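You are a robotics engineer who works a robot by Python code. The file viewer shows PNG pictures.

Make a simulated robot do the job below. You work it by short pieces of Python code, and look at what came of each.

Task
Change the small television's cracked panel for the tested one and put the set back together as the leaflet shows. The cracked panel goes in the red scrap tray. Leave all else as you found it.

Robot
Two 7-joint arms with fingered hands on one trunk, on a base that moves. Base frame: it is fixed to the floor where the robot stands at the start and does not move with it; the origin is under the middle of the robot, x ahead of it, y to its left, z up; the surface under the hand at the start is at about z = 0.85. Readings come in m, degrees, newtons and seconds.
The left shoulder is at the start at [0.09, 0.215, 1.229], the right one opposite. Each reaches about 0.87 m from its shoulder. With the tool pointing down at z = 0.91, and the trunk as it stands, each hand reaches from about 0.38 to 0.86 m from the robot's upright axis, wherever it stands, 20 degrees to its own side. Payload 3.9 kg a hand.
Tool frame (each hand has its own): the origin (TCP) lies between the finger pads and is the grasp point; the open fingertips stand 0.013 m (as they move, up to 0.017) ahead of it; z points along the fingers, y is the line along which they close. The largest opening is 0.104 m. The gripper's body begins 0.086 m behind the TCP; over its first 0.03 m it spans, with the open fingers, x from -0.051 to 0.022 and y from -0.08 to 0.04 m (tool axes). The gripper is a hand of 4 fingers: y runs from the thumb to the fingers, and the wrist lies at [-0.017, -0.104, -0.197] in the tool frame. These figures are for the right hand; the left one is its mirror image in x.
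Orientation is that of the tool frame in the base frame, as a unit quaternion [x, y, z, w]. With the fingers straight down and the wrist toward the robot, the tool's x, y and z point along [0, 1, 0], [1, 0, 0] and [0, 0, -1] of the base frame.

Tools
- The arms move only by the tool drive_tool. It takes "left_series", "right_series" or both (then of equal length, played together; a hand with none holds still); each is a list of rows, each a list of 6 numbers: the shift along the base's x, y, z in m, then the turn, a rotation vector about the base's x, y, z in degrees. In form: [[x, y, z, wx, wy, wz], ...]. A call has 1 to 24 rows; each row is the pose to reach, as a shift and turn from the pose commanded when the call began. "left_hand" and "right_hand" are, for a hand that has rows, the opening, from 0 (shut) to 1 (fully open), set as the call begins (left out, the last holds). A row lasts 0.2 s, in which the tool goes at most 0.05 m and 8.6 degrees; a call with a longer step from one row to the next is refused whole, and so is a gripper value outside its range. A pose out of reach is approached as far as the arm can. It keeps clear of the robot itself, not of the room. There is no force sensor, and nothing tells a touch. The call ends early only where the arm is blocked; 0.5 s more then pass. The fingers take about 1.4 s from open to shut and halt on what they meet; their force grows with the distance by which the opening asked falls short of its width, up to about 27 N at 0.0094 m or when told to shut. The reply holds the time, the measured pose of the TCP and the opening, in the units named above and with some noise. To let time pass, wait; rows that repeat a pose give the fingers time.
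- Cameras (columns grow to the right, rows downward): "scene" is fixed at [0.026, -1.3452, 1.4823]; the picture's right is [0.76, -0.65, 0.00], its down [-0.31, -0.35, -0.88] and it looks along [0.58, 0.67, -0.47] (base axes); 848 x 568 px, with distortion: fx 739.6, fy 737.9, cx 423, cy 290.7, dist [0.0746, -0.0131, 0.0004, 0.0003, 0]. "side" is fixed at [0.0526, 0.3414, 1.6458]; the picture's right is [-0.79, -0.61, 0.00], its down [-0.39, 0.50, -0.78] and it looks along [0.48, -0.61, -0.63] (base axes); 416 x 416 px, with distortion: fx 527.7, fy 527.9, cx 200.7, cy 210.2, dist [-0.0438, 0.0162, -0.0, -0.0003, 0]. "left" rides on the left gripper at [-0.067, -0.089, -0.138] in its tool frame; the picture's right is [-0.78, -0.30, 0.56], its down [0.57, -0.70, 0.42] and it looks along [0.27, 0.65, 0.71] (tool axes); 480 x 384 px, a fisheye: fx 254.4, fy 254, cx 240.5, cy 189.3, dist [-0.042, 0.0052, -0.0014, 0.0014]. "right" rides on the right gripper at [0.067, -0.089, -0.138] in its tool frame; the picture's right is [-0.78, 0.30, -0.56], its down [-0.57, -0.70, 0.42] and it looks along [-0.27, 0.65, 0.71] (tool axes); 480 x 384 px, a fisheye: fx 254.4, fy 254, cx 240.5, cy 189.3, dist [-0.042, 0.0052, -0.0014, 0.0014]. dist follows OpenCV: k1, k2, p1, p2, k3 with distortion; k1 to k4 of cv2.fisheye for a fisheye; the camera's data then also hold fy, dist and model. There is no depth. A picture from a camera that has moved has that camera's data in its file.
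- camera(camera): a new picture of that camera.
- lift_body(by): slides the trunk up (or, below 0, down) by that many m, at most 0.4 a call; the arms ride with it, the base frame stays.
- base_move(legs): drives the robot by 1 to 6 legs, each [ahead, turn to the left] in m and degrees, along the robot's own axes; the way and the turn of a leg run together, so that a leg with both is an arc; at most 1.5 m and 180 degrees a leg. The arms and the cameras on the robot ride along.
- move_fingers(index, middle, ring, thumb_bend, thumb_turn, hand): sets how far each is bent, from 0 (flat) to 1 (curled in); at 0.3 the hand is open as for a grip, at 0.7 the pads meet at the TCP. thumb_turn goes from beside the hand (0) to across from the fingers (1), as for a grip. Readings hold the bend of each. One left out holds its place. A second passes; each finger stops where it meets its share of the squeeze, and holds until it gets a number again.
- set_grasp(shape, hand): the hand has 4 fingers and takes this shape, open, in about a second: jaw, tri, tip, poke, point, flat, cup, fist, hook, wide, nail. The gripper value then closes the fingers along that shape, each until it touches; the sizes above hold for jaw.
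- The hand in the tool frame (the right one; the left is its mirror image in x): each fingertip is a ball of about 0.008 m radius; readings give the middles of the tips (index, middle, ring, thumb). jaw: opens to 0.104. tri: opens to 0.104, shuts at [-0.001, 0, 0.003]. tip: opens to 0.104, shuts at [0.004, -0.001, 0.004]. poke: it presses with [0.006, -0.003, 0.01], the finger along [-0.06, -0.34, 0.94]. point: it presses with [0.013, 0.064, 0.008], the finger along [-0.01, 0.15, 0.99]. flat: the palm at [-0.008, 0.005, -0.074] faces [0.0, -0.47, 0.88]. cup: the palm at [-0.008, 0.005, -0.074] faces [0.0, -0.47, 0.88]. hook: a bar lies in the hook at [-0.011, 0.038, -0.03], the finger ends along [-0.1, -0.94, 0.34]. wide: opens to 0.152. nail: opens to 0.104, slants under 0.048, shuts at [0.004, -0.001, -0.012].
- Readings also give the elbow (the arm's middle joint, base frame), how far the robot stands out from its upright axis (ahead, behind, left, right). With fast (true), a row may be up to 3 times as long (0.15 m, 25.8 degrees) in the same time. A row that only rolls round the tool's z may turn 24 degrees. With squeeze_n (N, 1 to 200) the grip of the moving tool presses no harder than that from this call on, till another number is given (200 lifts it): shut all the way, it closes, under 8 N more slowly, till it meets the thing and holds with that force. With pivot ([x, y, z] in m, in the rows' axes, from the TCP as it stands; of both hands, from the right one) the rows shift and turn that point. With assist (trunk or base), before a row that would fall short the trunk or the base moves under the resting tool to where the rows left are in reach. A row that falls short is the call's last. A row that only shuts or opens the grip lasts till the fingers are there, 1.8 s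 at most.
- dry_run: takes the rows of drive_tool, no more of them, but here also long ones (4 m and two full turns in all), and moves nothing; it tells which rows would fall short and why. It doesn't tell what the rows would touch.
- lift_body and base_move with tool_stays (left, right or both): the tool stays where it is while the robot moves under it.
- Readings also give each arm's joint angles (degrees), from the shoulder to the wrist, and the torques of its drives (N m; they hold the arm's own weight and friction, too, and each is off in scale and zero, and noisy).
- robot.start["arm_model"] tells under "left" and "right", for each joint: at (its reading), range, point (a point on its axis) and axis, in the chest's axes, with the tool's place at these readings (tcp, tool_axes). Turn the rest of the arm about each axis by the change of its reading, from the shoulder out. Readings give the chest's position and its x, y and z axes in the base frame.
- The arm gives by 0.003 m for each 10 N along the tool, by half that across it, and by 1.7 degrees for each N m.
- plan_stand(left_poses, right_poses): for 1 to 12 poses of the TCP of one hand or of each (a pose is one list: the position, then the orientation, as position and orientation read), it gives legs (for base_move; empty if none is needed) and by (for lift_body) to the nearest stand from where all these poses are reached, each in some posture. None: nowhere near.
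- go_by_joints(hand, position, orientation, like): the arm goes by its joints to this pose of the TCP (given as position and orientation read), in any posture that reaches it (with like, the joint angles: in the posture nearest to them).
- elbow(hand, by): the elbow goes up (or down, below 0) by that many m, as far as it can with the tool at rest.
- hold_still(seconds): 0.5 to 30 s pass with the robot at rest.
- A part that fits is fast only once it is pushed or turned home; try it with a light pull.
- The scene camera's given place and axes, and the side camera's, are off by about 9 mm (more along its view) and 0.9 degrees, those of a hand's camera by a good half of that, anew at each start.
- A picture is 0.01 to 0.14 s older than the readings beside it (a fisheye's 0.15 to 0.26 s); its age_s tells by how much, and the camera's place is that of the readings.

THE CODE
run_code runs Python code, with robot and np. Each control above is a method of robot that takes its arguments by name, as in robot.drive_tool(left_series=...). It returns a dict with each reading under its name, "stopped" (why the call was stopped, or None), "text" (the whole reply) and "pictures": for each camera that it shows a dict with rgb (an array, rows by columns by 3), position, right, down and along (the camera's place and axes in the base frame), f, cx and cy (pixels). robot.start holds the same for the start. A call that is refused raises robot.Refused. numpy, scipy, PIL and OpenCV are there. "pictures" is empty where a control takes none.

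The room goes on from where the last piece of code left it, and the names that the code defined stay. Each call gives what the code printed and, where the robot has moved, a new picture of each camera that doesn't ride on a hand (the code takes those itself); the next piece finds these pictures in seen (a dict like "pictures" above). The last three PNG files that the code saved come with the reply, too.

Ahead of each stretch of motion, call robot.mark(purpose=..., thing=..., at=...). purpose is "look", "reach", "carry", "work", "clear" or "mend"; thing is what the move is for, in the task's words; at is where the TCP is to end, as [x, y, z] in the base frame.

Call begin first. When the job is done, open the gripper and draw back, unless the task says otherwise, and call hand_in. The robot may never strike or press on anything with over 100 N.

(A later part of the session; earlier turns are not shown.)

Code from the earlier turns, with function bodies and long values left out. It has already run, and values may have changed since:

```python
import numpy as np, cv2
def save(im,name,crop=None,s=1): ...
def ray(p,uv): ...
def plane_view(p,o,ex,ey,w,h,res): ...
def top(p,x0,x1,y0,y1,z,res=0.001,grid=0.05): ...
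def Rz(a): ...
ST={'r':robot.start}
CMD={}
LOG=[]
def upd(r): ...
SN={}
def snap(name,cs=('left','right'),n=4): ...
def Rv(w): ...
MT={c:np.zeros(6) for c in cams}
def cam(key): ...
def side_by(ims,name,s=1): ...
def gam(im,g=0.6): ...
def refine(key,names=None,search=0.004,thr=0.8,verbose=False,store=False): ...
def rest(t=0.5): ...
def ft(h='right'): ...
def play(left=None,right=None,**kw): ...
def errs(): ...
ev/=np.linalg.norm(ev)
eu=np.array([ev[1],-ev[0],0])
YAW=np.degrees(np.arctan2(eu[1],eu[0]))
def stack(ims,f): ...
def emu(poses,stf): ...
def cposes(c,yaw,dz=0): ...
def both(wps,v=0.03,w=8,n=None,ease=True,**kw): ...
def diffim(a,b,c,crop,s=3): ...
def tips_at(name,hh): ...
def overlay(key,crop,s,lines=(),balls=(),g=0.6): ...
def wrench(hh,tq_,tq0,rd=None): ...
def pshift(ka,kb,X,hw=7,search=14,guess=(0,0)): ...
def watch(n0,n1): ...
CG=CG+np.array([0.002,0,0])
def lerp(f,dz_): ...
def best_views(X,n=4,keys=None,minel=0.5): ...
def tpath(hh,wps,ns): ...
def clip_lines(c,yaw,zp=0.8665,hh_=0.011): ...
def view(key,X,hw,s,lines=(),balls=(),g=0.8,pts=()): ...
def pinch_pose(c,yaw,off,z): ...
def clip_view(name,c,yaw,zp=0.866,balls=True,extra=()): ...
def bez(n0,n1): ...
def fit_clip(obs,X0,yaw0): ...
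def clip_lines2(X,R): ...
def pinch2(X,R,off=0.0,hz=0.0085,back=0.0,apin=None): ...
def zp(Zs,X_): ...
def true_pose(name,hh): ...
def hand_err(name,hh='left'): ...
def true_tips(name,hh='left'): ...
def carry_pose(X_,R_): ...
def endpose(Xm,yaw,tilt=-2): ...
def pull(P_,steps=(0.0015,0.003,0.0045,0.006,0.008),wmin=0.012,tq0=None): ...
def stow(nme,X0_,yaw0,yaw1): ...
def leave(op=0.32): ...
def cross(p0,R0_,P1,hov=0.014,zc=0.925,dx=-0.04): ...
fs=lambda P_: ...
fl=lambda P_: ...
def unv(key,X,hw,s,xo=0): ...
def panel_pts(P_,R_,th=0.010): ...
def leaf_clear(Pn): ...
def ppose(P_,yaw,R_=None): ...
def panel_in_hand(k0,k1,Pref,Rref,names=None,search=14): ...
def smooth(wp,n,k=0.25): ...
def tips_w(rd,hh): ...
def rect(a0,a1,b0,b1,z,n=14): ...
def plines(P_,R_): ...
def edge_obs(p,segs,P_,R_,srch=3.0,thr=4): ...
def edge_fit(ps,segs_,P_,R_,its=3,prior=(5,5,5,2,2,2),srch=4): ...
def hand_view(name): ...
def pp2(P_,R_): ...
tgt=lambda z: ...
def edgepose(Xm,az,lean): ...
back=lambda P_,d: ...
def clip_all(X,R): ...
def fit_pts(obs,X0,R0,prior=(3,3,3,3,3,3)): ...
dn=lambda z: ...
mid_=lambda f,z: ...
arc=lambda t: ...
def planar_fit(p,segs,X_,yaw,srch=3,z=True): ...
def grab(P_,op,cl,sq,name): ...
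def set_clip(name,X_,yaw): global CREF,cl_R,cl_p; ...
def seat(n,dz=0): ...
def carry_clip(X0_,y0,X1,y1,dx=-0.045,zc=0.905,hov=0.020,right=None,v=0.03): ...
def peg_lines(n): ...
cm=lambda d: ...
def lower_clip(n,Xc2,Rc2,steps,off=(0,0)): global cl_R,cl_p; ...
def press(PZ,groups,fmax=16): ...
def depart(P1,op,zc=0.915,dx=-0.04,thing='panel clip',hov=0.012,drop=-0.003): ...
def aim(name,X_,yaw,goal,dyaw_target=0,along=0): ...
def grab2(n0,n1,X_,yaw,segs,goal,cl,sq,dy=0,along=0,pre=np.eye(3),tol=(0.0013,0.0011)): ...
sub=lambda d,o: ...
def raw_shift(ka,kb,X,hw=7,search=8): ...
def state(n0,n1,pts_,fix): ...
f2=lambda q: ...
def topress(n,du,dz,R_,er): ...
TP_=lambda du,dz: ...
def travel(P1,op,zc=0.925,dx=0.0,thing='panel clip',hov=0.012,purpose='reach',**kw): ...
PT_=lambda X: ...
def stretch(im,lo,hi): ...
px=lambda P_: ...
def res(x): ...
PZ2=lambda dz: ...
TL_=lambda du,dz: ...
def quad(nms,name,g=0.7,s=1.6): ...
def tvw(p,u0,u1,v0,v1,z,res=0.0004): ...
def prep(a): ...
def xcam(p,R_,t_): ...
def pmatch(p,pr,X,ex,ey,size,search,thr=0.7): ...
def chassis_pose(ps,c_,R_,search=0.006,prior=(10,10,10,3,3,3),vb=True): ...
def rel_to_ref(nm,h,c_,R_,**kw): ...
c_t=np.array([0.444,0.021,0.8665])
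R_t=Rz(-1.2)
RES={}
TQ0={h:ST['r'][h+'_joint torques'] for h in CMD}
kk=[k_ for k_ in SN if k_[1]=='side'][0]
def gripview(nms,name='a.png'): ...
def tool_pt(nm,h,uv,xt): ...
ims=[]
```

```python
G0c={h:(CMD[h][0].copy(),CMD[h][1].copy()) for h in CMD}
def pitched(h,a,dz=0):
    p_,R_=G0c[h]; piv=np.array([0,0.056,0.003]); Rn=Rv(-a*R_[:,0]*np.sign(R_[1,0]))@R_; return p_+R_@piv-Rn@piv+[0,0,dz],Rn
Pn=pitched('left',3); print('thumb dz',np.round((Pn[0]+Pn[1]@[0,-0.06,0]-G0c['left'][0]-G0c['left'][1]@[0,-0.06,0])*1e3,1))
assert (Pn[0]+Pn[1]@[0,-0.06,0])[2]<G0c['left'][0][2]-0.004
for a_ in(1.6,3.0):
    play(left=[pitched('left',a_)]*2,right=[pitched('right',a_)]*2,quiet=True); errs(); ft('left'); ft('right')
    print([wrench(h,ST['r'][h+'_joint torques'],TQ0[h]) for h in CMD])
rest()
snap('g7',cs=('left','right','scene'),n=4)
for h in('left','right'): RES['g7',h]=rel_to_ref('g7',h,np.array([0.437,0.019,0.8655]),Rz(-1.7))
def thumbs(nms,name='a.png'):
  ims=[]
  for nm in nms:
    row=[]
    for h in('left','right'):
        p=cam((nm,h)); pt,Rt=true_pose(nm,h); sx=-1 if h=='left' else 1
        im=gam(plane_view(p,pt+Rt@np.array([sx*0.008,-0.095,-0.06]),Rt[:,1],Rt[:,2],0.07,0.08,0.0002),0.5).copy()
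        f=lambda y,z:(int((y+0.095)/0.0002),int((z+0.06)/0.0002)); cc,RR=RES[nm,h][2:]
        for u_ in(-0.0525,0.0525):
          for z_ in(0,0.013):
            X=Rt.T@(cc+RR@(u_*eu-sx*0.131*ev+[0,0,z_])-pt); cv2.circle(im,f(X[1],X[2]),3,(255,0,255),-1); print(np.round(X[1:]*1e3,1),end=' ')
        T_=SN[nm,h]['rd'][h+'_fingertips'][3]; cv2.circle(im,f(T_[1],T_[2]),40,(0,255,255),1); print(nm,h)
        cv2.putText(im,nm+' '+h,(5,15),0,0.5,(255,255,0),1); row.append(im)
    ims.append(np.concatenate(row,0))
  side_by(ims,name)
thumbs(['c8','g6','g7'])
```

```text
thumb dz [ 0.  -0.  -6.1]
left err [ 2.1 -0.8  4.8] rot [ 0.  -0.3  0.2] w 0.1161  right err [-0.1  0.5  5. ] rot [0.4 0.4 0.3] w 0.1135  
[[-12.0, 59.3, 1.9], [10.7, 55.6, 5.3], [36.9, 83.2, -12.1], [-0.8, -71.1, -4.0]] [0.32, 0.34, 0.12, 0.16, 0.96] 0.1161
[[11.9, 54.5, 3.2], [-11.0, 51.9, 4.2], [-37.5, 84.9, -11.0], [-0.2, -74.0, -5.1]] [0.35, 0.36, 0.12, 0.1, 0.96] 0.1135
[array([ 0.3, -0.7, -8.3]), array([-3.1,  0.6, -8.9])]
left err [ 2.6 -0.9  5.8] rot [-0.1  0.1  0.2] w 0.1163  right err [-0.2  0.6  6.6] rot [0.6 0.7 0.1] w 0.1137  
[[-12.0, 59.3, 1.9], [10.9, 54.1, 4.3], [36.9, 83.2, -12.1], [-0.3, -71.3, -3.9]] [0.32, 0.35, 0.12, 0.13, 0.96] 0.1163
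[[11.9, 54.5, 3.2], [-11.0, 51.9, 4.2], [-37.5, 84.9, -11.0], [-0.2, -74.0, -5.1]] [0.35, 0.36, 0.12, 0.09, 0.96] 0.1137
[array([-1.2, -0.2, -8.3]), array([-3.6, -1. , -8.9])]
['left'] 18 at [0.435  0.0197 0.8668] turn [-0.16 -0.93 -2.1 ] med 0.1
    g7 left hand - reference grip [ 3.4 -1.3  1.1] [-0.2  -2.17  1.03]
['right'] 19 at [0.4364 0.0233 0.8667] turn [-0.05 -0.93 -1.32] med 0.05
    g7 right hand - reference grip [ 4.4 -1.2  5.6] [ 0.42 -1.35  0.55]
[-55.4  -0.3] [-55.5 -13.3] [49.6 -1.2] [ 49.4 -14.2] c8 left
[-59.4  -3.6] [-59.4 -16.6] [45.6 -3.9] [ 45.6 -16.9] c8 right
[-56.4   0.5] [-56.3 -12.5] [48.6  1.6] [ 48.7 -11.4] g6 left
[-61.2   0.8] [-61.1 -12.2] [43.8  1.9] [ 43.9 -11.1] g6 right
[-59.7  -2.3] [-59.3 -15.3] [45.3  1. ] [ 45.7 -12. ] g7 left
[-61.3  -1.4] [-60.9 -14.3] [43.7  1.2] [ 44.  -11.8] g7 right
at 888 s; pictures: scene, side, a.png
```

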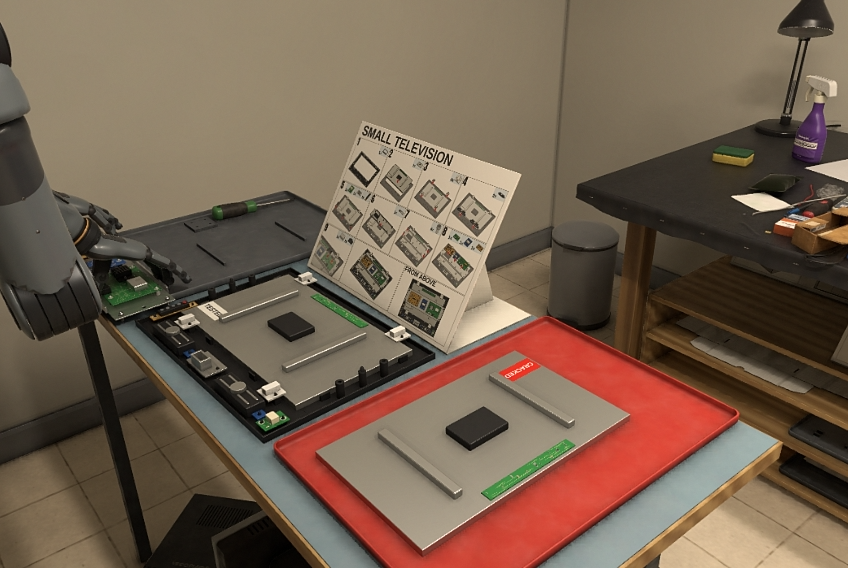

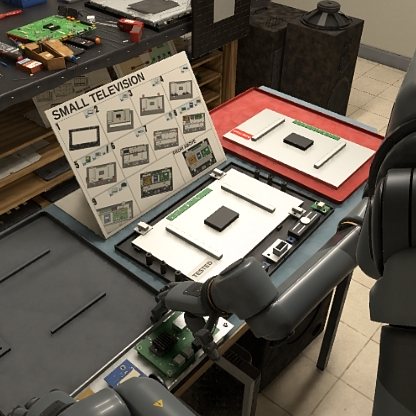

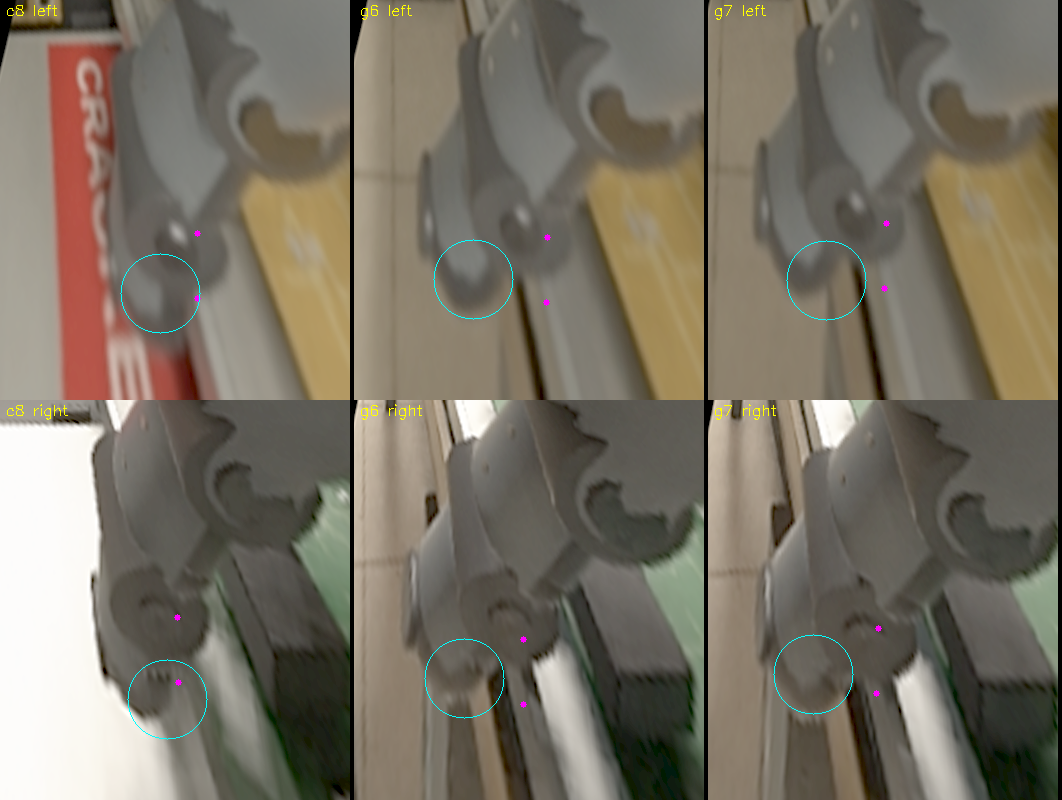

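```python
print(len(LOG),LOG[-1].keys())
for L_ in LOG:
    t_=L_.get('time_s',L_.get('t'))
    if t_ and 516<t_<549:
        print(t_,L_['left_position'],L_['right_position'],L_['left_shape'],L_['right_shape'],L_['left_bend'],L_['right_bend'],np.round(np.array(L_['left_fingertips'])[[0,1,3],1:]*1e3,1).tolist(),np.round(np.array(L_['right_fingertips'])[[0,1,3],1:]*1e3,1).tolist(),L_['left_width'],L_['right_width'])
```

```text
545 dict_keys(['stopped', 'time_s', 'left_position', 'left_orientation', 'left_width', 'left_shape', 'left_bend', 'left_fingertips', 'left_joint angles', 'left_joint torques', 'left_elbow', 'right_position', 'right_orientation', 'right_width', 'right_shape', 'right_bend', 'right_fingertips', 'right_joint angles', 'right_joint torques', 'right_elbow', 'trunk travel left (down, up)', 'robot x, y, heading', 'stands out', 'chest position', 'chest axes'])
516.5 [0.5728, -0.2831, 0.8849] [0.5648, -0.5392, 0.8851] wide wide [0.24, 0.24, 0.23, 0.0, 0.97] [0.25, 0.25, 0.23, 0.02, 0.97] [[69.2, -3.7], [70.3, -2.4], [-70.7, -4.5]] [[69.2, -2.3], [69.6, -2.1], [-71.2, -3.8]] 0.1245 0.125
517.0 [0.5725, -0.2829, 0.8848] [0.5648, -0.5391, 0.8852] wide wide [0.24, 0.24, 0.23, 0.0, 0.97] [0.25, 0.25, 0.23, 0.02, 0.97] [[69.2, -3.7], [70.3, -2.4], [-70.7, -4.5]] [[69.2, -2.3], [69.6, -2.1], [-71.2, -3.8]] 0.1245 0.125
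518.3 [0.5746, -0.284, 0.8874] [0.5672, -0.5385, 0.8874] wide wide [0.31, 0.31, 0.32, 0.3, 0.98] [0.31, 0.33, 0.32, 0.4, 0.98] [[58.2, 3.6], [58.4, 4.3], [-58.3, 1.3]] [[57.7, 2.7], [56.0, 3.7], [-59.2, 0.8]] 0.1024 0.1059
519.1 [0.5752, -0.2838, 0.889] [0.567, -0.5374, 0.8868] wide wide [0.31, 0.32, 0.32, 0.3, 0.98] [0.29, 0.32, 0.32, 0.3, 0.98] [[58.2, 3.6], [57.1, 3.8], [-59.6, 0.9]] [[59.8, 1.8], [57.0, 4.1], [-60.3, 0.7]] 0.1014 0.0944
520.6 [0.5743, -0.2832, 0.8854] [0.5667, -0.5393, 0.8848] wide wide [0.27, 0.28, 0.27, 0.16, 0.98] [0.28, 0.27, 0.27, 0.13, 0.97] [[61.9, 1.2], [64.3, 2.7], [-65.5, -2.6]] [[62.9, 0.7], [65.4, 1.1], [-65.6, -1.5]] 0.1115 0.1143
521.5 [0.5737, -0.2824, 0.885] [0.567, -0.5388, 0.8837] wide wide [0.26, 0.28, 0.27, 0.16, 0.98] [0.28, 0.28, 0.27, 0.18, 0.97] [[64.3, 1.1], [64.3, 2.7], [-65.5, -2.6]] [[62.9, 0.7], [65.4, 1.1], [-65.4, -0.5]] 0.1115 0.1138
522.6 [0.5741, -0.2825, 0.8858] [0.5664, -0.5378, 0.8861] wide wide [0.31, 0.31, 0.3, 0.38, 0.98] [0.32, 0.31, 0.3, 0.36, 0.98] [[58.8, 3.2], [57.7, 3.8], [-58.3, 1.3]] [[58.9, 3.3], [57.5, 4.3], [-57.8, 1.6]] 0.0946 0.0967
523.2 [0.5747, -0.2842, 0.8865] [0.5664, -0.5378, 0.8866] wide wide [0.29, 0.31, 0.3, 0.37, 0.98] [0.3, 0.31, 0.3, 0.3, 0.98] [[60.1, 2.2], [57.7, 3.8], [-59.1, 0.9]] [[58.9, 3.3], [57.5, 4.3], [-57.8, 1.6]] 0.0952 0.1033
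524.9 [0.5739, -0.2819, 0.8994] [0.5659, -0.5372, 0.9004] wide wide [0.37, 0.35, 0.32, 0.35, 0.99] [0.37, 0.34, 0.35, 0.35, 0.99] [[49.7, 3.8], [53.8, 3.8], [-46.8, 3.9]] [[45.8, 6.4], [54.5, 4.3], [-43.7, 5.1]] 0.0898 0.0934
525.4 [0.5736, -0.2816, 0.8997] [0.5661, -0.5371, 0.9004] wide wide [0.36, 0.35, 0.31, 0.36, 0.98] [0.37, 0.34, 0.35, 0.35, 0.99] [[50.3, 4.4], [53.8, 3.8], [-51.7, 3.0]] [[45.8, 6.4], [54.5, 4.3], [-43.7, 5.1]] 0.0906 0.0934
527.5 [0.5752, -0.2827, 0.8997] [0.5656, -0.5374, 0.8978] wide wide [0.27, 0.26, 0.25, 0.04, 0.97] [0.26, 0.26, 0.25, 0.05, 0.97] [[65.8, -0.4], [66.7, 0.3], [-67.8, -3.5]] [[65.5, -1.8], [67.7, -0.5], [-67.2, -2.9]] 0.1187 0.118
528.7 [0.5733, -0.2799, 0.8771] [0.5678, -0.5432, 0.8786] wide wide [0.26, 0.26, 0.25, 0.04, 0.97] [0.26, 0.26, 0.25, 0.06, 0.97] [[65.8, -0.4], [66.7, 0.3], [-67.8, -3.5]] [[67.1, -1.2], [67.7, -0.5], [-67.2, -2.9]] 0.1187 0.1179
529.2 [0.5733, -0.2798, 0.8772] [0.5675, -0.5432, 0.8784] wide wide [0.27, 0.26, 0.25, 0.04, 0.97] [0.27, 0.26, 0.25, 0.06, 0.97] [[66.0, -2.3], [66.7, 0.3], [-67.8, -3.5]] [[66.3, -2.3], [67.7, -0.5], [-67.2, -2.9]] 0.119 0.1189
529.9 [0.5729, -0.2816, 0.8769] [0.5668, -0.543, 0.8771] wide wide [0.27, 0.26, 0.25, 0.04, 0.97] [0.26, 0.26, 0.25, 0.06, 0.97] [[66.0, -2.3], [66.7, 0.3], [-67.8, -3.5]] [[66.8, -2.3], [67.7, -0.5], [-67.2, -2.9]] 0.1197 0.1191
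531.2 [0.5771, -0.2813, 0.8761] [0.5672, -0.5418, 0.8753] fingers wide [0.34, 0.37, 0.12, 0.4, 0.97] [0.26, 0.26, 0.25, 0.06, 0.97] [[56.4, 1.1], [51.1, 2.7], [-62.4, -1.1]] [[66.9, -0.6], [67.7, -0.5], [-67.2, -2.9]] 0.1034 0.1176
532.3 [0.5754, -0.2808, 0.8769] [0.5694, -0.5419, 0.8753] fingers fingers [0.34, 0.38, 0.12, 0.4, 0.97] [0.34, 0.37, 0.12, 0.4, 0.97] [[56.4, 1.1], [49.6, 3.0], [-61.6, -0.1]] [[56.1, 2.0], [51.0, 2.7], [-61.5, -0.1]] 0.1033 0.1023
532.8 [0.5754, -0.2808, 0.8769] [0.5692, -0.5419, 0.8754] fingers fingers [0.34, 0.38, 0.12, 0.4, 0.97] [0.34, 0.37, 0.12, 0.4, 0.97] [[56.4, 1.1], [49.6, 3.0], [-61.6, -0.1]] [[56.1, 2.0], [51.0, 2.7], [-61.5, -0.1]] 0.1033 0.1023
533.7 [0.5766, -0.2825, 0.8782] [0.5681, -0.5428, 0.8774] fingers fingers [0.34, 0.38, 0.12, 0.4, 0.97] [0.34, 0.37, 0.12, 0.4, 0.97] [[55.1, 2.8], [49.6, 3.0], [-62.0, 0.0]] [[56.1, 2.0], [51.0, 2.7], [-61.5, -0.1]] 0.103 0.1022
534.6 [0.5773, -0.2803, 0.8812] [0.5698, -0.5423, 0.8811] fingers fingers [0.34, 0.38, 0.12, 0.4, 0.96] [0.34, 0.37, 0.12, 0.4, 0.97] [[55.1, 2.8], [49.6, 3.0], [-62.9, -1.3]] [[56.1, 2.0], [51.0, 2.7], [-61.5, -0.1]] 0.103 0.1022
535.4 [0.5763, -0.2811, 0.8858] [0.5685, -0.5421, 0.8874] fingers fingers [0.35, 0.38, 0.12, 0.4, 0.96] [0.34, 0.37, 0.12, 0.4, 0.97] [[55.1, 2.8], [49.6, 3.0], [-62.9, -1.3]] [[56.1, 2.0], [51.0, 2.7], [-61.5, -0.1]] 0.103 0.1022
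536.1 [0.576, -0.2808, 0.895] [0.5694, -0.5426, 0.8931] fingers fingers [0.35, 0.38, 0.12, 0.4, 0.96] [0.34, 0.37, 0.12, 0.4, 0.97] [[55.1, 2.8], [49.6, 3.0], [-62.9, -1.3]] [[56.1, 2.0], [51.0, 2.7], [-61.5, -0.1]] 0.103 0.1022
536.6 [0.5761, -0.2805, 0.8948] [0.5695, -0.5423, 0.8932] fingers fingers [0.35, 0.38, 0.12, 0.4, 0.96] [0.34, 0.37, 0.12, 0.4, 0.97] [[55.1, 2.8], [49.6, 3.0], [-62.9, -1.3]] [[56.1, 2.0], [51.0, 2.7], [-61.5, -0.1]] 0.103 0.1022
541.9 [0.4568, 0.1493, 0.8781] [0.443, -0.111, 0.8785] fingers fingers [0.35, 0.38, 0.12, 0.4, 0.97] [0.34, 0.37, 0.12, 0.4, 0.97] [[55.1, 2.8], [49.6, 3.0], [-63.1, -1.0]] [[56.1, 2.0], [51.0, 2.7], [-61.5, -0.1]] 0.1035 0.1023
542.4 [0.4567, 0.1493, 0.8781] [0.443, -0.1109, 0.8786] fingers fingers [0.35, 0.38, 0.12, 0.4, 0.97] [0.34, 0.37, 0.12, 0.4, 0.97] [[55.1, 2.8], [49.6, 3.0], [-63.1, -1.0]] [[56.1, 2.0], [51.0, 2.7], [-61.5, -0.1]] 0.1035 0.1023
543.3 [0.4559, 0.1487, 0.874] [0.444, -0.1125, 0.8749] fingers fingers [0.35, 0.38, 0.12, 0.4, 0.97] [0.34, 0.37, 0.12, 0.4, 0.97] [[55.1, 2.8], [49.6, 3.0], [-63.1, -1.0]] [[56.1, 2.0], [51.0, 2.7], [-61.5, -0.1]] 0.1035 0.1023
544.5 [0.4553, 0.1487, 0.8699] [0.4422, -0.1107, 0.869] fingers fingers [0.35, 0.38, 0.12, 0.4, 0.97] [0.34, 0.37, 0.12, 0.4, 0.97] [[55.1, 2.8], [49.6, 3.0], [-63.1, -1.0]] [[56.1, 2.0], [51.0, 2.7], [-61.5, -0.1]] 0.1035 0.1023
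545.2 [0.4555, 0.1498, 0.8675] [0.4429, -0.112, 0.8684] fingers fingers [0.35, 0.38, 0.12, 0.4, 0.97] [0.34, 0.37, 0.12, 0.4, 0.97] [[55.1, 2.8], [49.6, 3.0], [-63.1, -1.0]] [[56.1, 2.0], [51.0, 2.7], [-61.5, -0.1]] 0.1035 0.1023
545.8 [0.4558, 0.1499, 0.8671] [0.4428, -0.112, 0.8664] fingers fingers [0.35, 0.38, 0.12, 0.4, 0.97] [0.34, 0.37, 0.12, 0.4, 0.97] [[55.1, 2.8], [48.6, 3.1], [-63.1, -1.0]] [[56.1, 2.0], [51.0, 2.7], [-61.5, -0.1]] 0.1035 0.1023
547.0 [0.4558, 0.15, 0.8666] [0.4431, -0.112, 0.8656] fingers fingers [0.35, 0.38, 0.12, 0.4, 0.97] [0.27, 0.26, 0.12, 0.15, 0.98] [[55.1, 2.8], [48.6, 3.1], [-63.1, -1.0]] [[64.3, -0.7], [67.1, 3.4], [-72.2, -3.4]] 0.1036 0.1226
548.3 [0.4552, 0.1491, 0.8647] [0.4419, -0.1115, 0.8652] fingers fingers [0.26, 0.26, 0.12, 0.09, 0.97] [0.25, 0.27, 0.12, 0.23, 0.98] [[65.5, 0.2], [67.3, 3.1], [-74.5, -4.8]] [[67.0, -0.8], [66.5, 2.6], [-68.8, -3.0]] 0.1252 0.122
at 888 s; pictures: none, as the robot has not moved
```

```python
a_=gam(top(cam(('e0','left')),0.48,0.60,0.13,0.23,0.865,0.0002,0.01),0.5)
b_=gam(top(cam(('g1','right')),0.48,0.60,-0.19,-0.09,0.865,0.0002,0.01),0.5)
refine(('g0','right'),verbose=True); refine(('g0','left'),verbose=True)
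c_=gam(top(cam(('g0','left')),0.48,0.60,-0.19,-0.09,0.865,0.0002,0.01),0.5)
side_by([a_,b_,c_],'a.png')
def tvg(key,u0,u1,v0,v1,z,res=0.0003):
    im=gam(tvw(cam(key),u0,u1,v0,v1,z,res),0.9).copy()
    for v in np.arange(np.ceil(v0/0.01)*0.01,v1,0.01):
        c=int((v1-v)/res); cv2.putText(im,'%d'%round(v*1e3),(c-12,12),0,0.35,(255,0,0),1)
        for u in np.arange(np.ceil(u0/0.02)*0.02,u1,0.02): cv2.drawMarker(im,(c,int((u1-u)/res)),(255,0,0),cv2.MARKER_CROSS,5,1)
    for u in np.arange(np.ceil(u0/0.02)*0.02,u1,0.02): cv2.putText(im,'%d'%round(u*1e3),(2,int((u1-u)/res)),0,0.35,(0,0,255),1)
    return im
side_by([tvg(('g0','right'),-0.1,0.12,0.06,0.22,0.874),tvg(('g0','right'),-0.1,0.12,-0.22,-0.06,0.874)],'b.png')
```

```text
('g0', 'right') 9 [ 0.6 -1.1 -0.7] [-0.03  0.02 -0.01] med 0.12
('g0', 'left') 13 [ 1.8  2.6 -0.7] [ 0.09  0.02 -0.33] med 0.12
at 888 s; pictures: a.png, b.png
```

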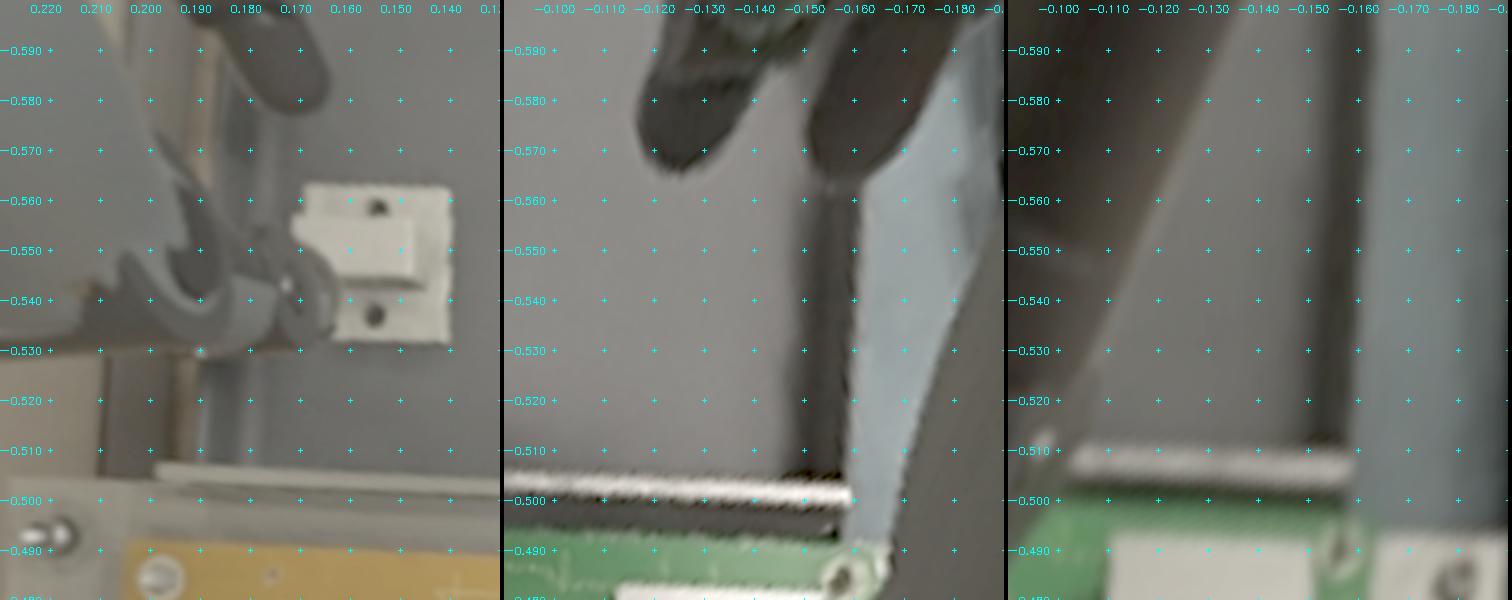

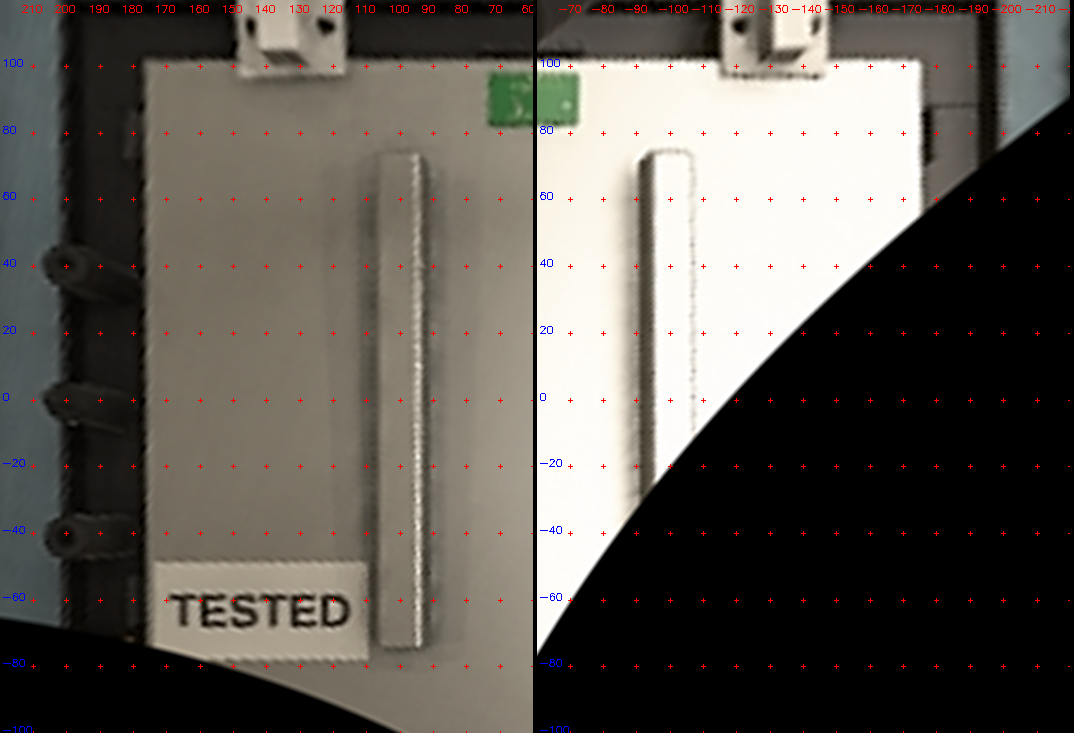

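```python
PLn=pitched('left',2,0.002); PRn=pitched('right',2,0.0028)
PLn=(PLn[0]+[-0.0045,-0.0025,0],PLn[1]); PRn=(PRn[0]+[-0.007,0.004,0],PRn[1])
robot.mark(purpose='reach',thing='chassis',at=[float(v) for v in PLn[0]])
up=lambda P_,dz:(P_[0]+[0,0,dz],P_[1])
play(left=[up(CMD['left'],0.004)],right=[up(CMD['right'],0.005)],lh=0.82,rh=0.82,quiet=True); ft('left'); ft('right')
play(left=[up(PLn,0.001),PLn],right=[up(PRn,0.001),PRn],quiet=True); rest(); errs(); print([wrench(h,ST['r'][h+'_joint torques'],TQ0[h]) for h in CMD])
snap('g8',cs=('left','right'),n=4)
for h in('left','right'): RES['g8',h]=rel_to_ref('g8',h,np.array([0.436,0.02,0.866]),Rz(-1.7))
thumbs(['c6','g2','g8']); ft('left'); ft('right')
```

```text
[[-11.8, 60.6, 0.4], [11.1, 56.9, 3.8], [36.7, 85.5, -12.3], [-1.6, -71.0, -3.8]] [0.31, 0.33, 0.11, 0.0, 0.96] 0.117
[[12.5, 56.7, 1.8], [-10.3, 54.1, 4.3], [-37.5, 85.3, -13.2], [1.4, -72.9, -5.0]] [0.34, 0.34, 0.11, 0.0, 0.96] 0.1092
left err [ 0.3  0.5 -0.6] rot [-0.2 -0.3  0.2] w 0.1177  right err [-1.1  0.3  2.3] rot [-0.  -0.  -0.2] w 0.1275  
[array([-0.9, -1.5, -1.8]), array([-1.2, -0.3, -0. ])]
['left'] 18 at [0.4337 0.0198 0.8649] turn [ 0.13  0.02 -1.23] med 0.13
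    g8 left hand - reference grip [-0.3 -2.2 -0.6] [-0.57 -2.71  0.18]
['right'] 18 at [0.4336 0.0221 0.8667] turn [-0.03  0.31 -0.63] med 0.09
    g8 right hand - reference grip [-2.2  3.4  5.4] [-0.22 -2.37 -0.47]
[-56.3  -1.2] [-56.4 -14.2] [48.7 -1.9] [ 48.6 -14.9] c6 left
[-56.9  -5.6] [-56.9 -18.6] [48.1 -5.5] [ 48.1 -18.5] c6 right
[-56.6  -1.8] [-56.6 -14.8] [48.4 -1.8] [ 48.4 -14.8] g2 left
[-58.3  -3.3] [-58.3 -16.3] [46.6 -2.7] [ 46.7 -15.7] g2 right
[-55.9  -4.5] [-55.4 -17.5] [49.  -0.2] [ 49.5 -13.2] g8 left
[-54.4  -2.5] [-53.9 -15.4] [50.5  2. ] [ 51. -11.] g8 right
[[-13.5, 61.5, 0.7], [10.8, 57.5, 4.2], [36.6, 86.0, -13.7], [-1.1, -67.6, -2.9]] [0.3, 0.32, 0.1, 0.04, 0.97] 0.1177
[[13.7, 68.1, -3.8], [-11.1, 70.5, -2.3], [-35.5, 70.0, -6.0], [0.2, -72.2, -4.4]] [0.25, 0.24, 0.23, 0.0, 0.97] 0.1275
at 891 s; pictures: scene, side, a.png
```

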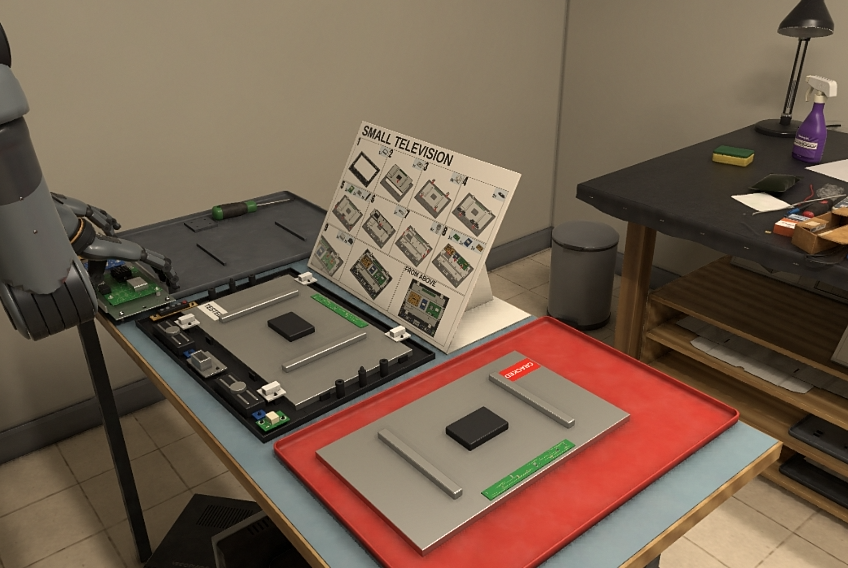

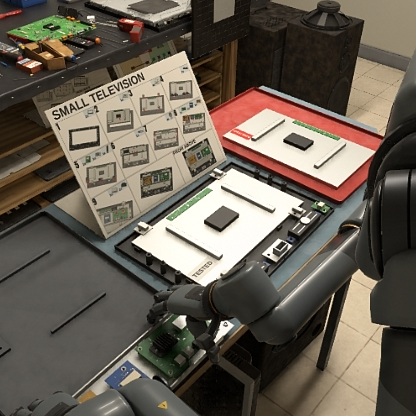

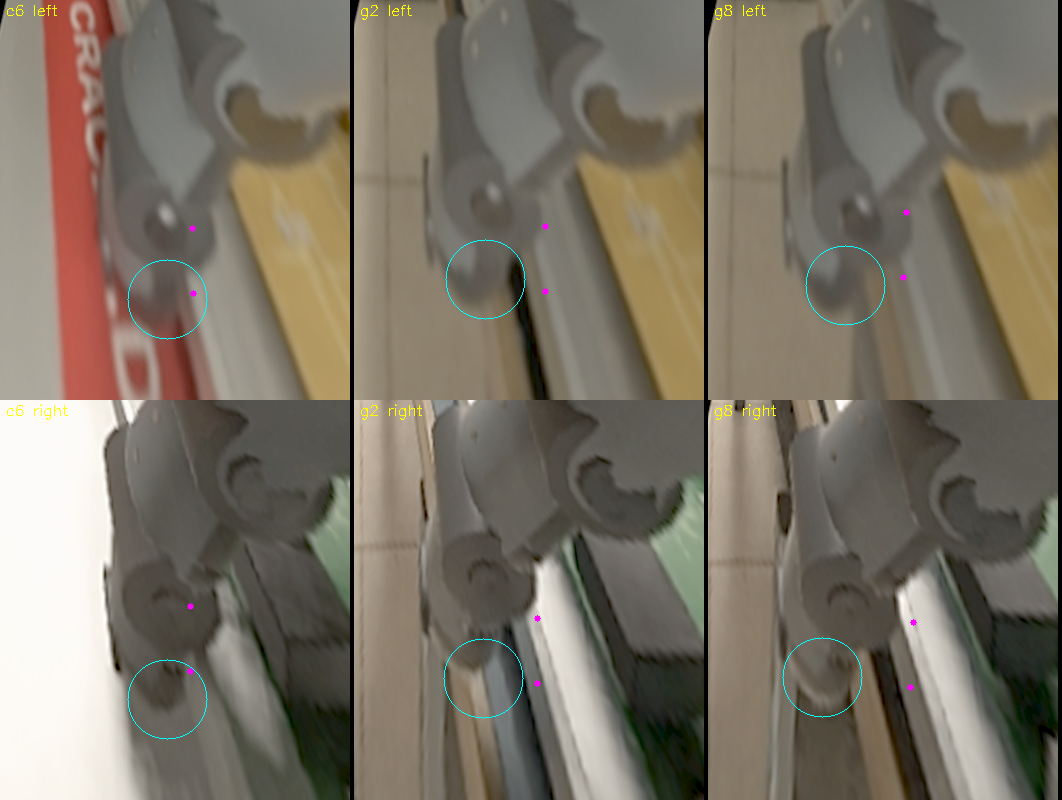

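```python
r=robot.camera(camera='left'); print(r['text'])
print([(L_['time_s'],L_['left_shape'],L_['left_bend'],L_['left_width'],L_['right_shape'],L_['right_bend']) for L_ in LOG[-4:]])
save(gam(r['pictures']['left']['rgb'],0.5),'a.png',crop=(120,110,330,370),s=4)
```

```text
taken
[(887.8, 'fingers', [0.32, 0.35, 0.12, 0.13, 0.96], 0.1163, 'fingers', [0.35, 0.36, 0.12, 0.09, 0.96]), (888.5, 'wide', [0.31, 0.33, 0.11, 0.0, 0.96], 0.117, 'wide', [0.34, 0.34, 0.11, 0.0, 0.96]), (889.5, 'wide', [0.3, 0.32, 0.1, 0.03, 0.97], 0.1177, 'wide', [0.25, 0.24, 0.22, 0.0, 0.96]), (890.1, 'wide', [0.3, 0.32, 0.1, 0.04, 0.97], 0.1177, 'wide', [0.25, 0.24, 0.23, 0.0, 0.97])]
at 891 s; pictures: a.png
```

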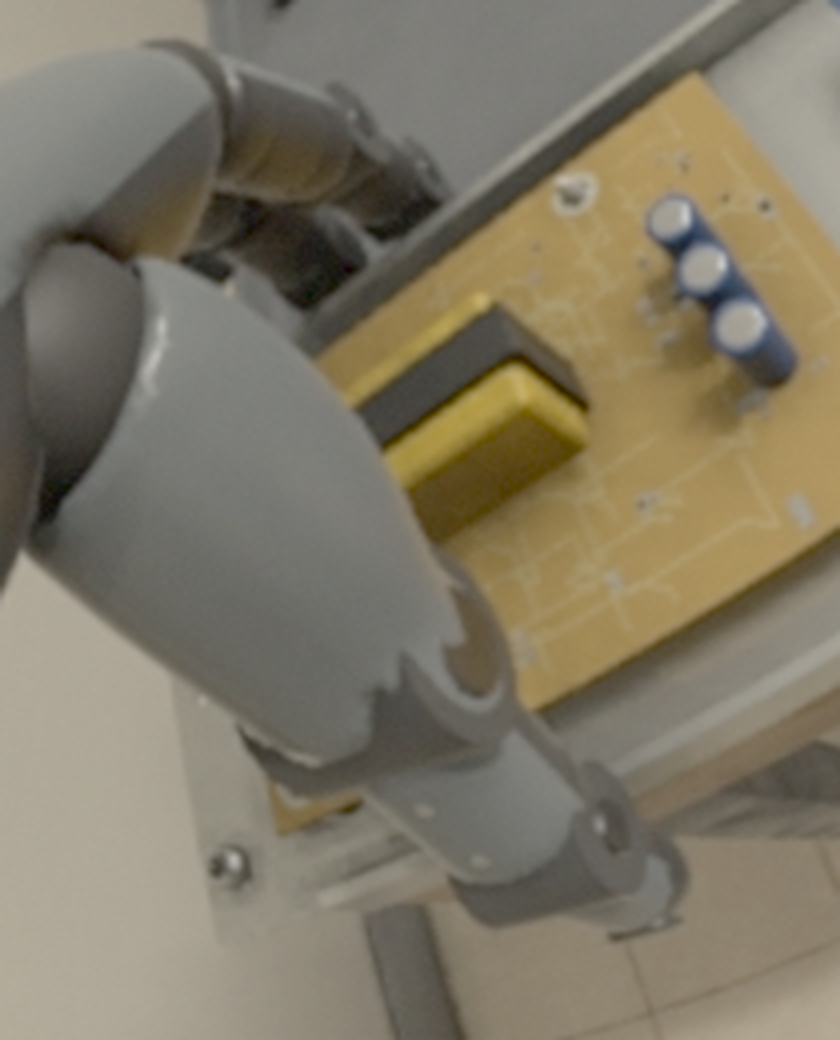

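```python
PRn=up(PRn,-0.002)
play(left=[PLn,PLn],right=[PRn,PRn],quiet=True)
play(left=[PLn],right=[PRn],lh=0.5,rh=0.5,squeeze_n=15,quiet=True); rest(); errs(); print([wrench(h,ST['r'][h+'_joint torques'],TQ0[h]) for h in CMD]); ft('left'); ft('right')
snap('g9',cs=('left','right','scene'),n=4)
for h in('left','right'): RES['g9',h]=rel_to_ref('g9',h,np.array([0.434,0.02,0.866]),Rz(-1.0))
thumbs(['c6','g8','g9']); gripview(['c6','g9'],'b.png')
save(gam(SN['g9','scene']['rgb'],0.6),'c.png',crop=(60,230,220,340),s=7)
```

```text
left err [-1.4  0.2  0.4] rot [-0.1  0.2  0. ] w 0.1069  right err [-1.3 -0.1  2.9] rot [ 0.4 -0.4 -0.1] w 0.1114  
[array([ 1.4, -0.5, -4.5]), array([ 0.9, -0.2, -4.3])]
[[-12.2, 59.6, 2.2], [10.3, 56.1, 3.6], [35.5, 57.4, 0.6], [-1.1, -66.6, -2.5]] [0.32, 0.33, 0.32, 0.23, 0.97] 0.1069
[[12.2, 65.3, -0.3], [-10.6, 63.0, 2.4], [-35.3, 62.1, -0.6], [-0.9, -61.3, 0.1]] [0.27, 0.29, 0.28, 0.4, 0.98] 0.1114
['left'] 18 at [0.4302 0.0204 0.8673] turn [-0.05  0.02 -0.92] med 0.09
    g9 left hand - reference grip [ 1.5 -3.2 -0.3] [-0.34 -2.12 -0.22]
['right'] 18 at [0.4326 0.0201 0.8659] turn [-0.26  0.2  -0.28] med 0.1
    g9 right hand - reference grip [-2.2  3.   4. ] [ 0.28 -2.58 -0.6 ]
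[-56.3  -1.2] [-56.4 -14.2] [48.7 -1.9] [ 48.6 -14.9] c6 left
[-56.9  -5.6] [-56.9 -18.6] [48.1 -5.5] [ 48.1 -18.5] c6 right
[-55.9  -4.5] [-55.4 -17.5] [49.  -0.2] [ 49.5 -13.2] g8 left
[-54.4  -2.5] [-53.9 -15.4] [50.5  2. ] [ 51. -11.] g8 right
[-57.9  -3.7] [-57.5 -16.7] [47.1 -0.4] [ 47.5 -13.4] g9 left
[-54.4  -4.1] [-53.8 -17.1] [50.5  0.7] [ 51.1 -12.3] g9 right
at 894 s; pictures: scene, side, a.png, b.png, c.png
```

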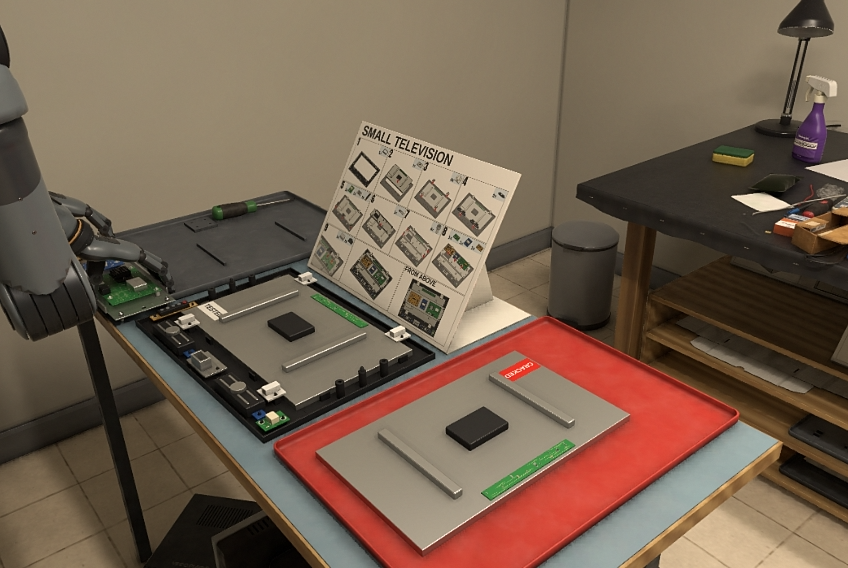

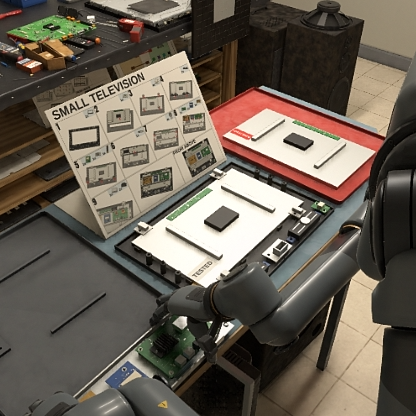

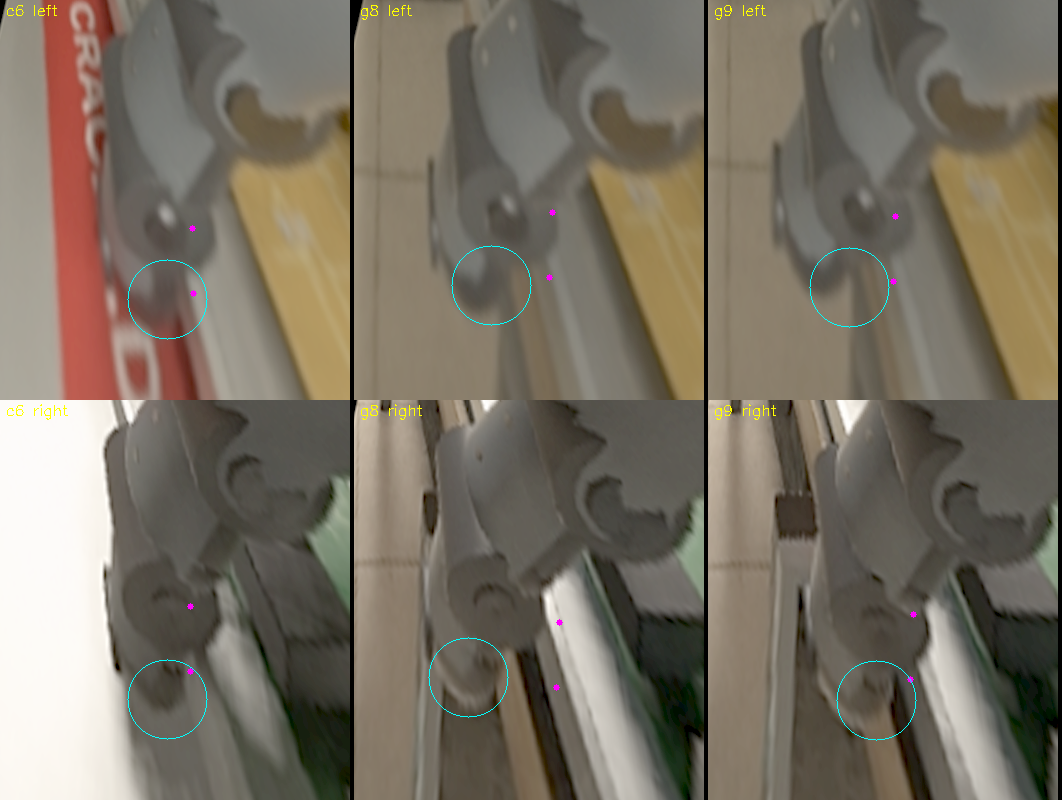

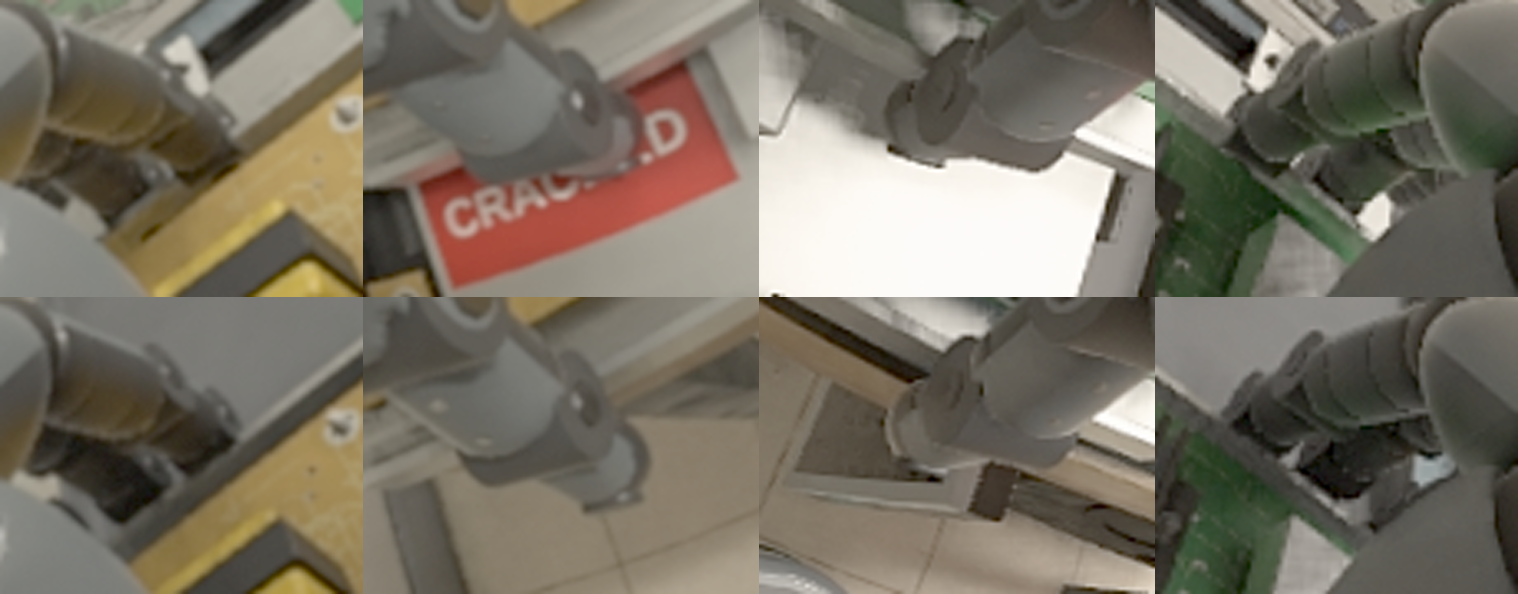

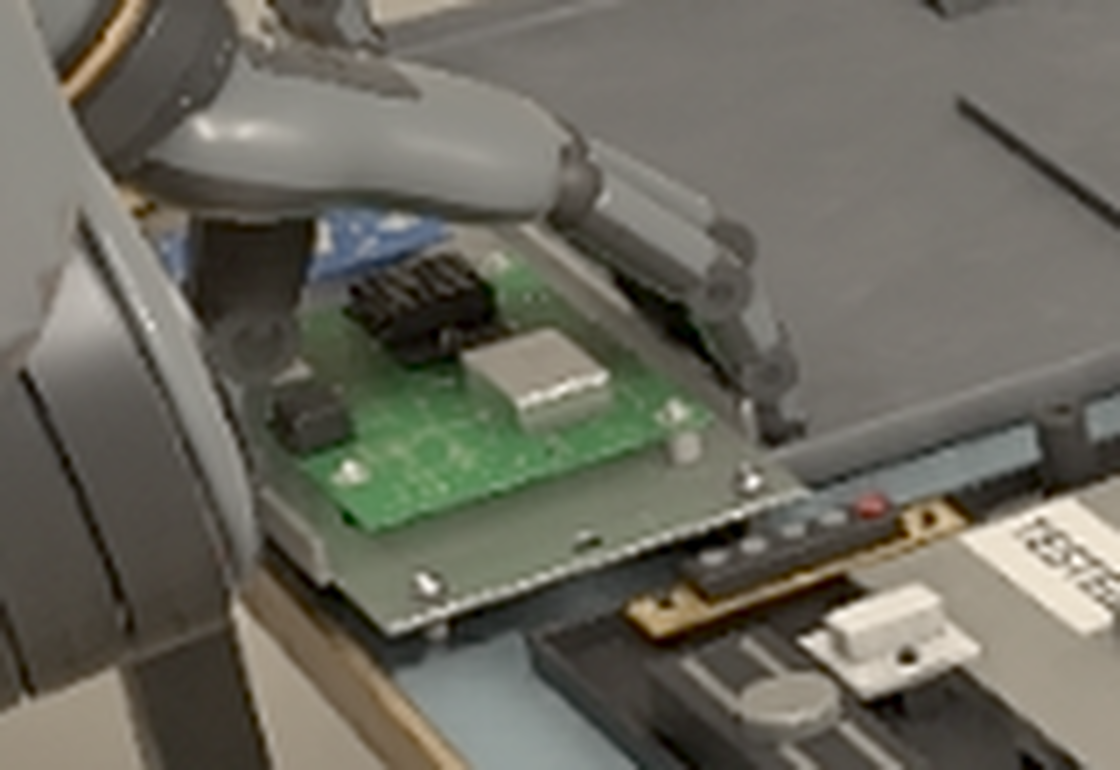

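```python
robot.mark(purpose='carry',thing='chassis',at=[float(v) for v in cposes(CG,YAW,0.003)[0][0]])
play(left=[up(PLn,z) for z in(0.001,0.002,0.004,0.006,0.008)],right=[up(PRn,z) for z in(0.002,0.004,0.006,0.008,0.010)],quiet=True); rest(); errs(); print([wrench(h,ST['r'][h+'_joint torques'],TQ0[h]) for h in CMD]); ft('left'); ft('right')
snap('g10',cs=('left','right'),n=3)
for h in('left','right'): RES['g10',h]=rel_to_ref('g10',h,np.array([0.431,0.02,0.871]),Rz(-0.6))
thumbs(['c6','g9','g10']); gripview(['c6','g10'],'b.png')
```

```text
left err [-0.5  0.9 -1.3] rot [-0.1 -0.1  0.4] w 0.1073  right err [ 0.5  0.1 -0.6] rot [ 0.  -0.1  0.2] w 0.1096  
[array([-2. , -0.9,  2.7]), array([-0.2, -1.1,  2.8])]
[[-11.7, 58.8, 2.1], [10.3, 56.1, 3.6], [35.5, 57.4, 0.6], [0.2, -68.6, -1.9]] [0.33, 0.33, 0.32, 0.23, 0.97] 0.1073
[[13.1, 63.2, 0.1], [-10.3, 62.2, 1.4], [-35.1, 63.4, -0.9], [0.3, -61.3, -0.3]] [0.28, 0.29, 0.28, 0.23, 0.98] 0.1096
['left'] 18 at [0.4363 0.0208 0.8711] turn [ 0.11 -0.52 -0.63] med 0.07
    g10 left hand - reference grip [-0.9 -3.8  1.7] [-0.49 -2.08 -0.29]
['right'] 18 at [0.4348 0.0197 0.8719] turn [ 0.03 -0.07  0.09] med 0.12
    g10 right hand - reference grip [-3.3  4.3  5.2] [-0.26 -2.05 -0.77]
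[-56.3  -1.2] [-56.4 -14.2] [48.7 -1.9] [ 48.6 -14.9] c6 left
[-56.9  -5.6] [-56.9 -18.6] [48.1 -5.5] [ 48.1 -18.5] c6 right
[-57.9  -3.7] [-57.5 -16.7] [47.1 -0.4] [ 47.5 -13.4] g9 left
[-54.4  -4.1] [-53.8 -17.1] [50.5  0.7] [ 51.1 -12.3] g9 right
[-55.5  -1.6] [-55.1 -14.6] [49.5  1.6] [ 49.9 -11.4] g10 left
[-53.3  -2.3] [-52.9 -15.3] [51.6  1.6] [ 52.1 -11.4] g10 right
at 896 s; pictures: scene, side, a.png, b.png
```

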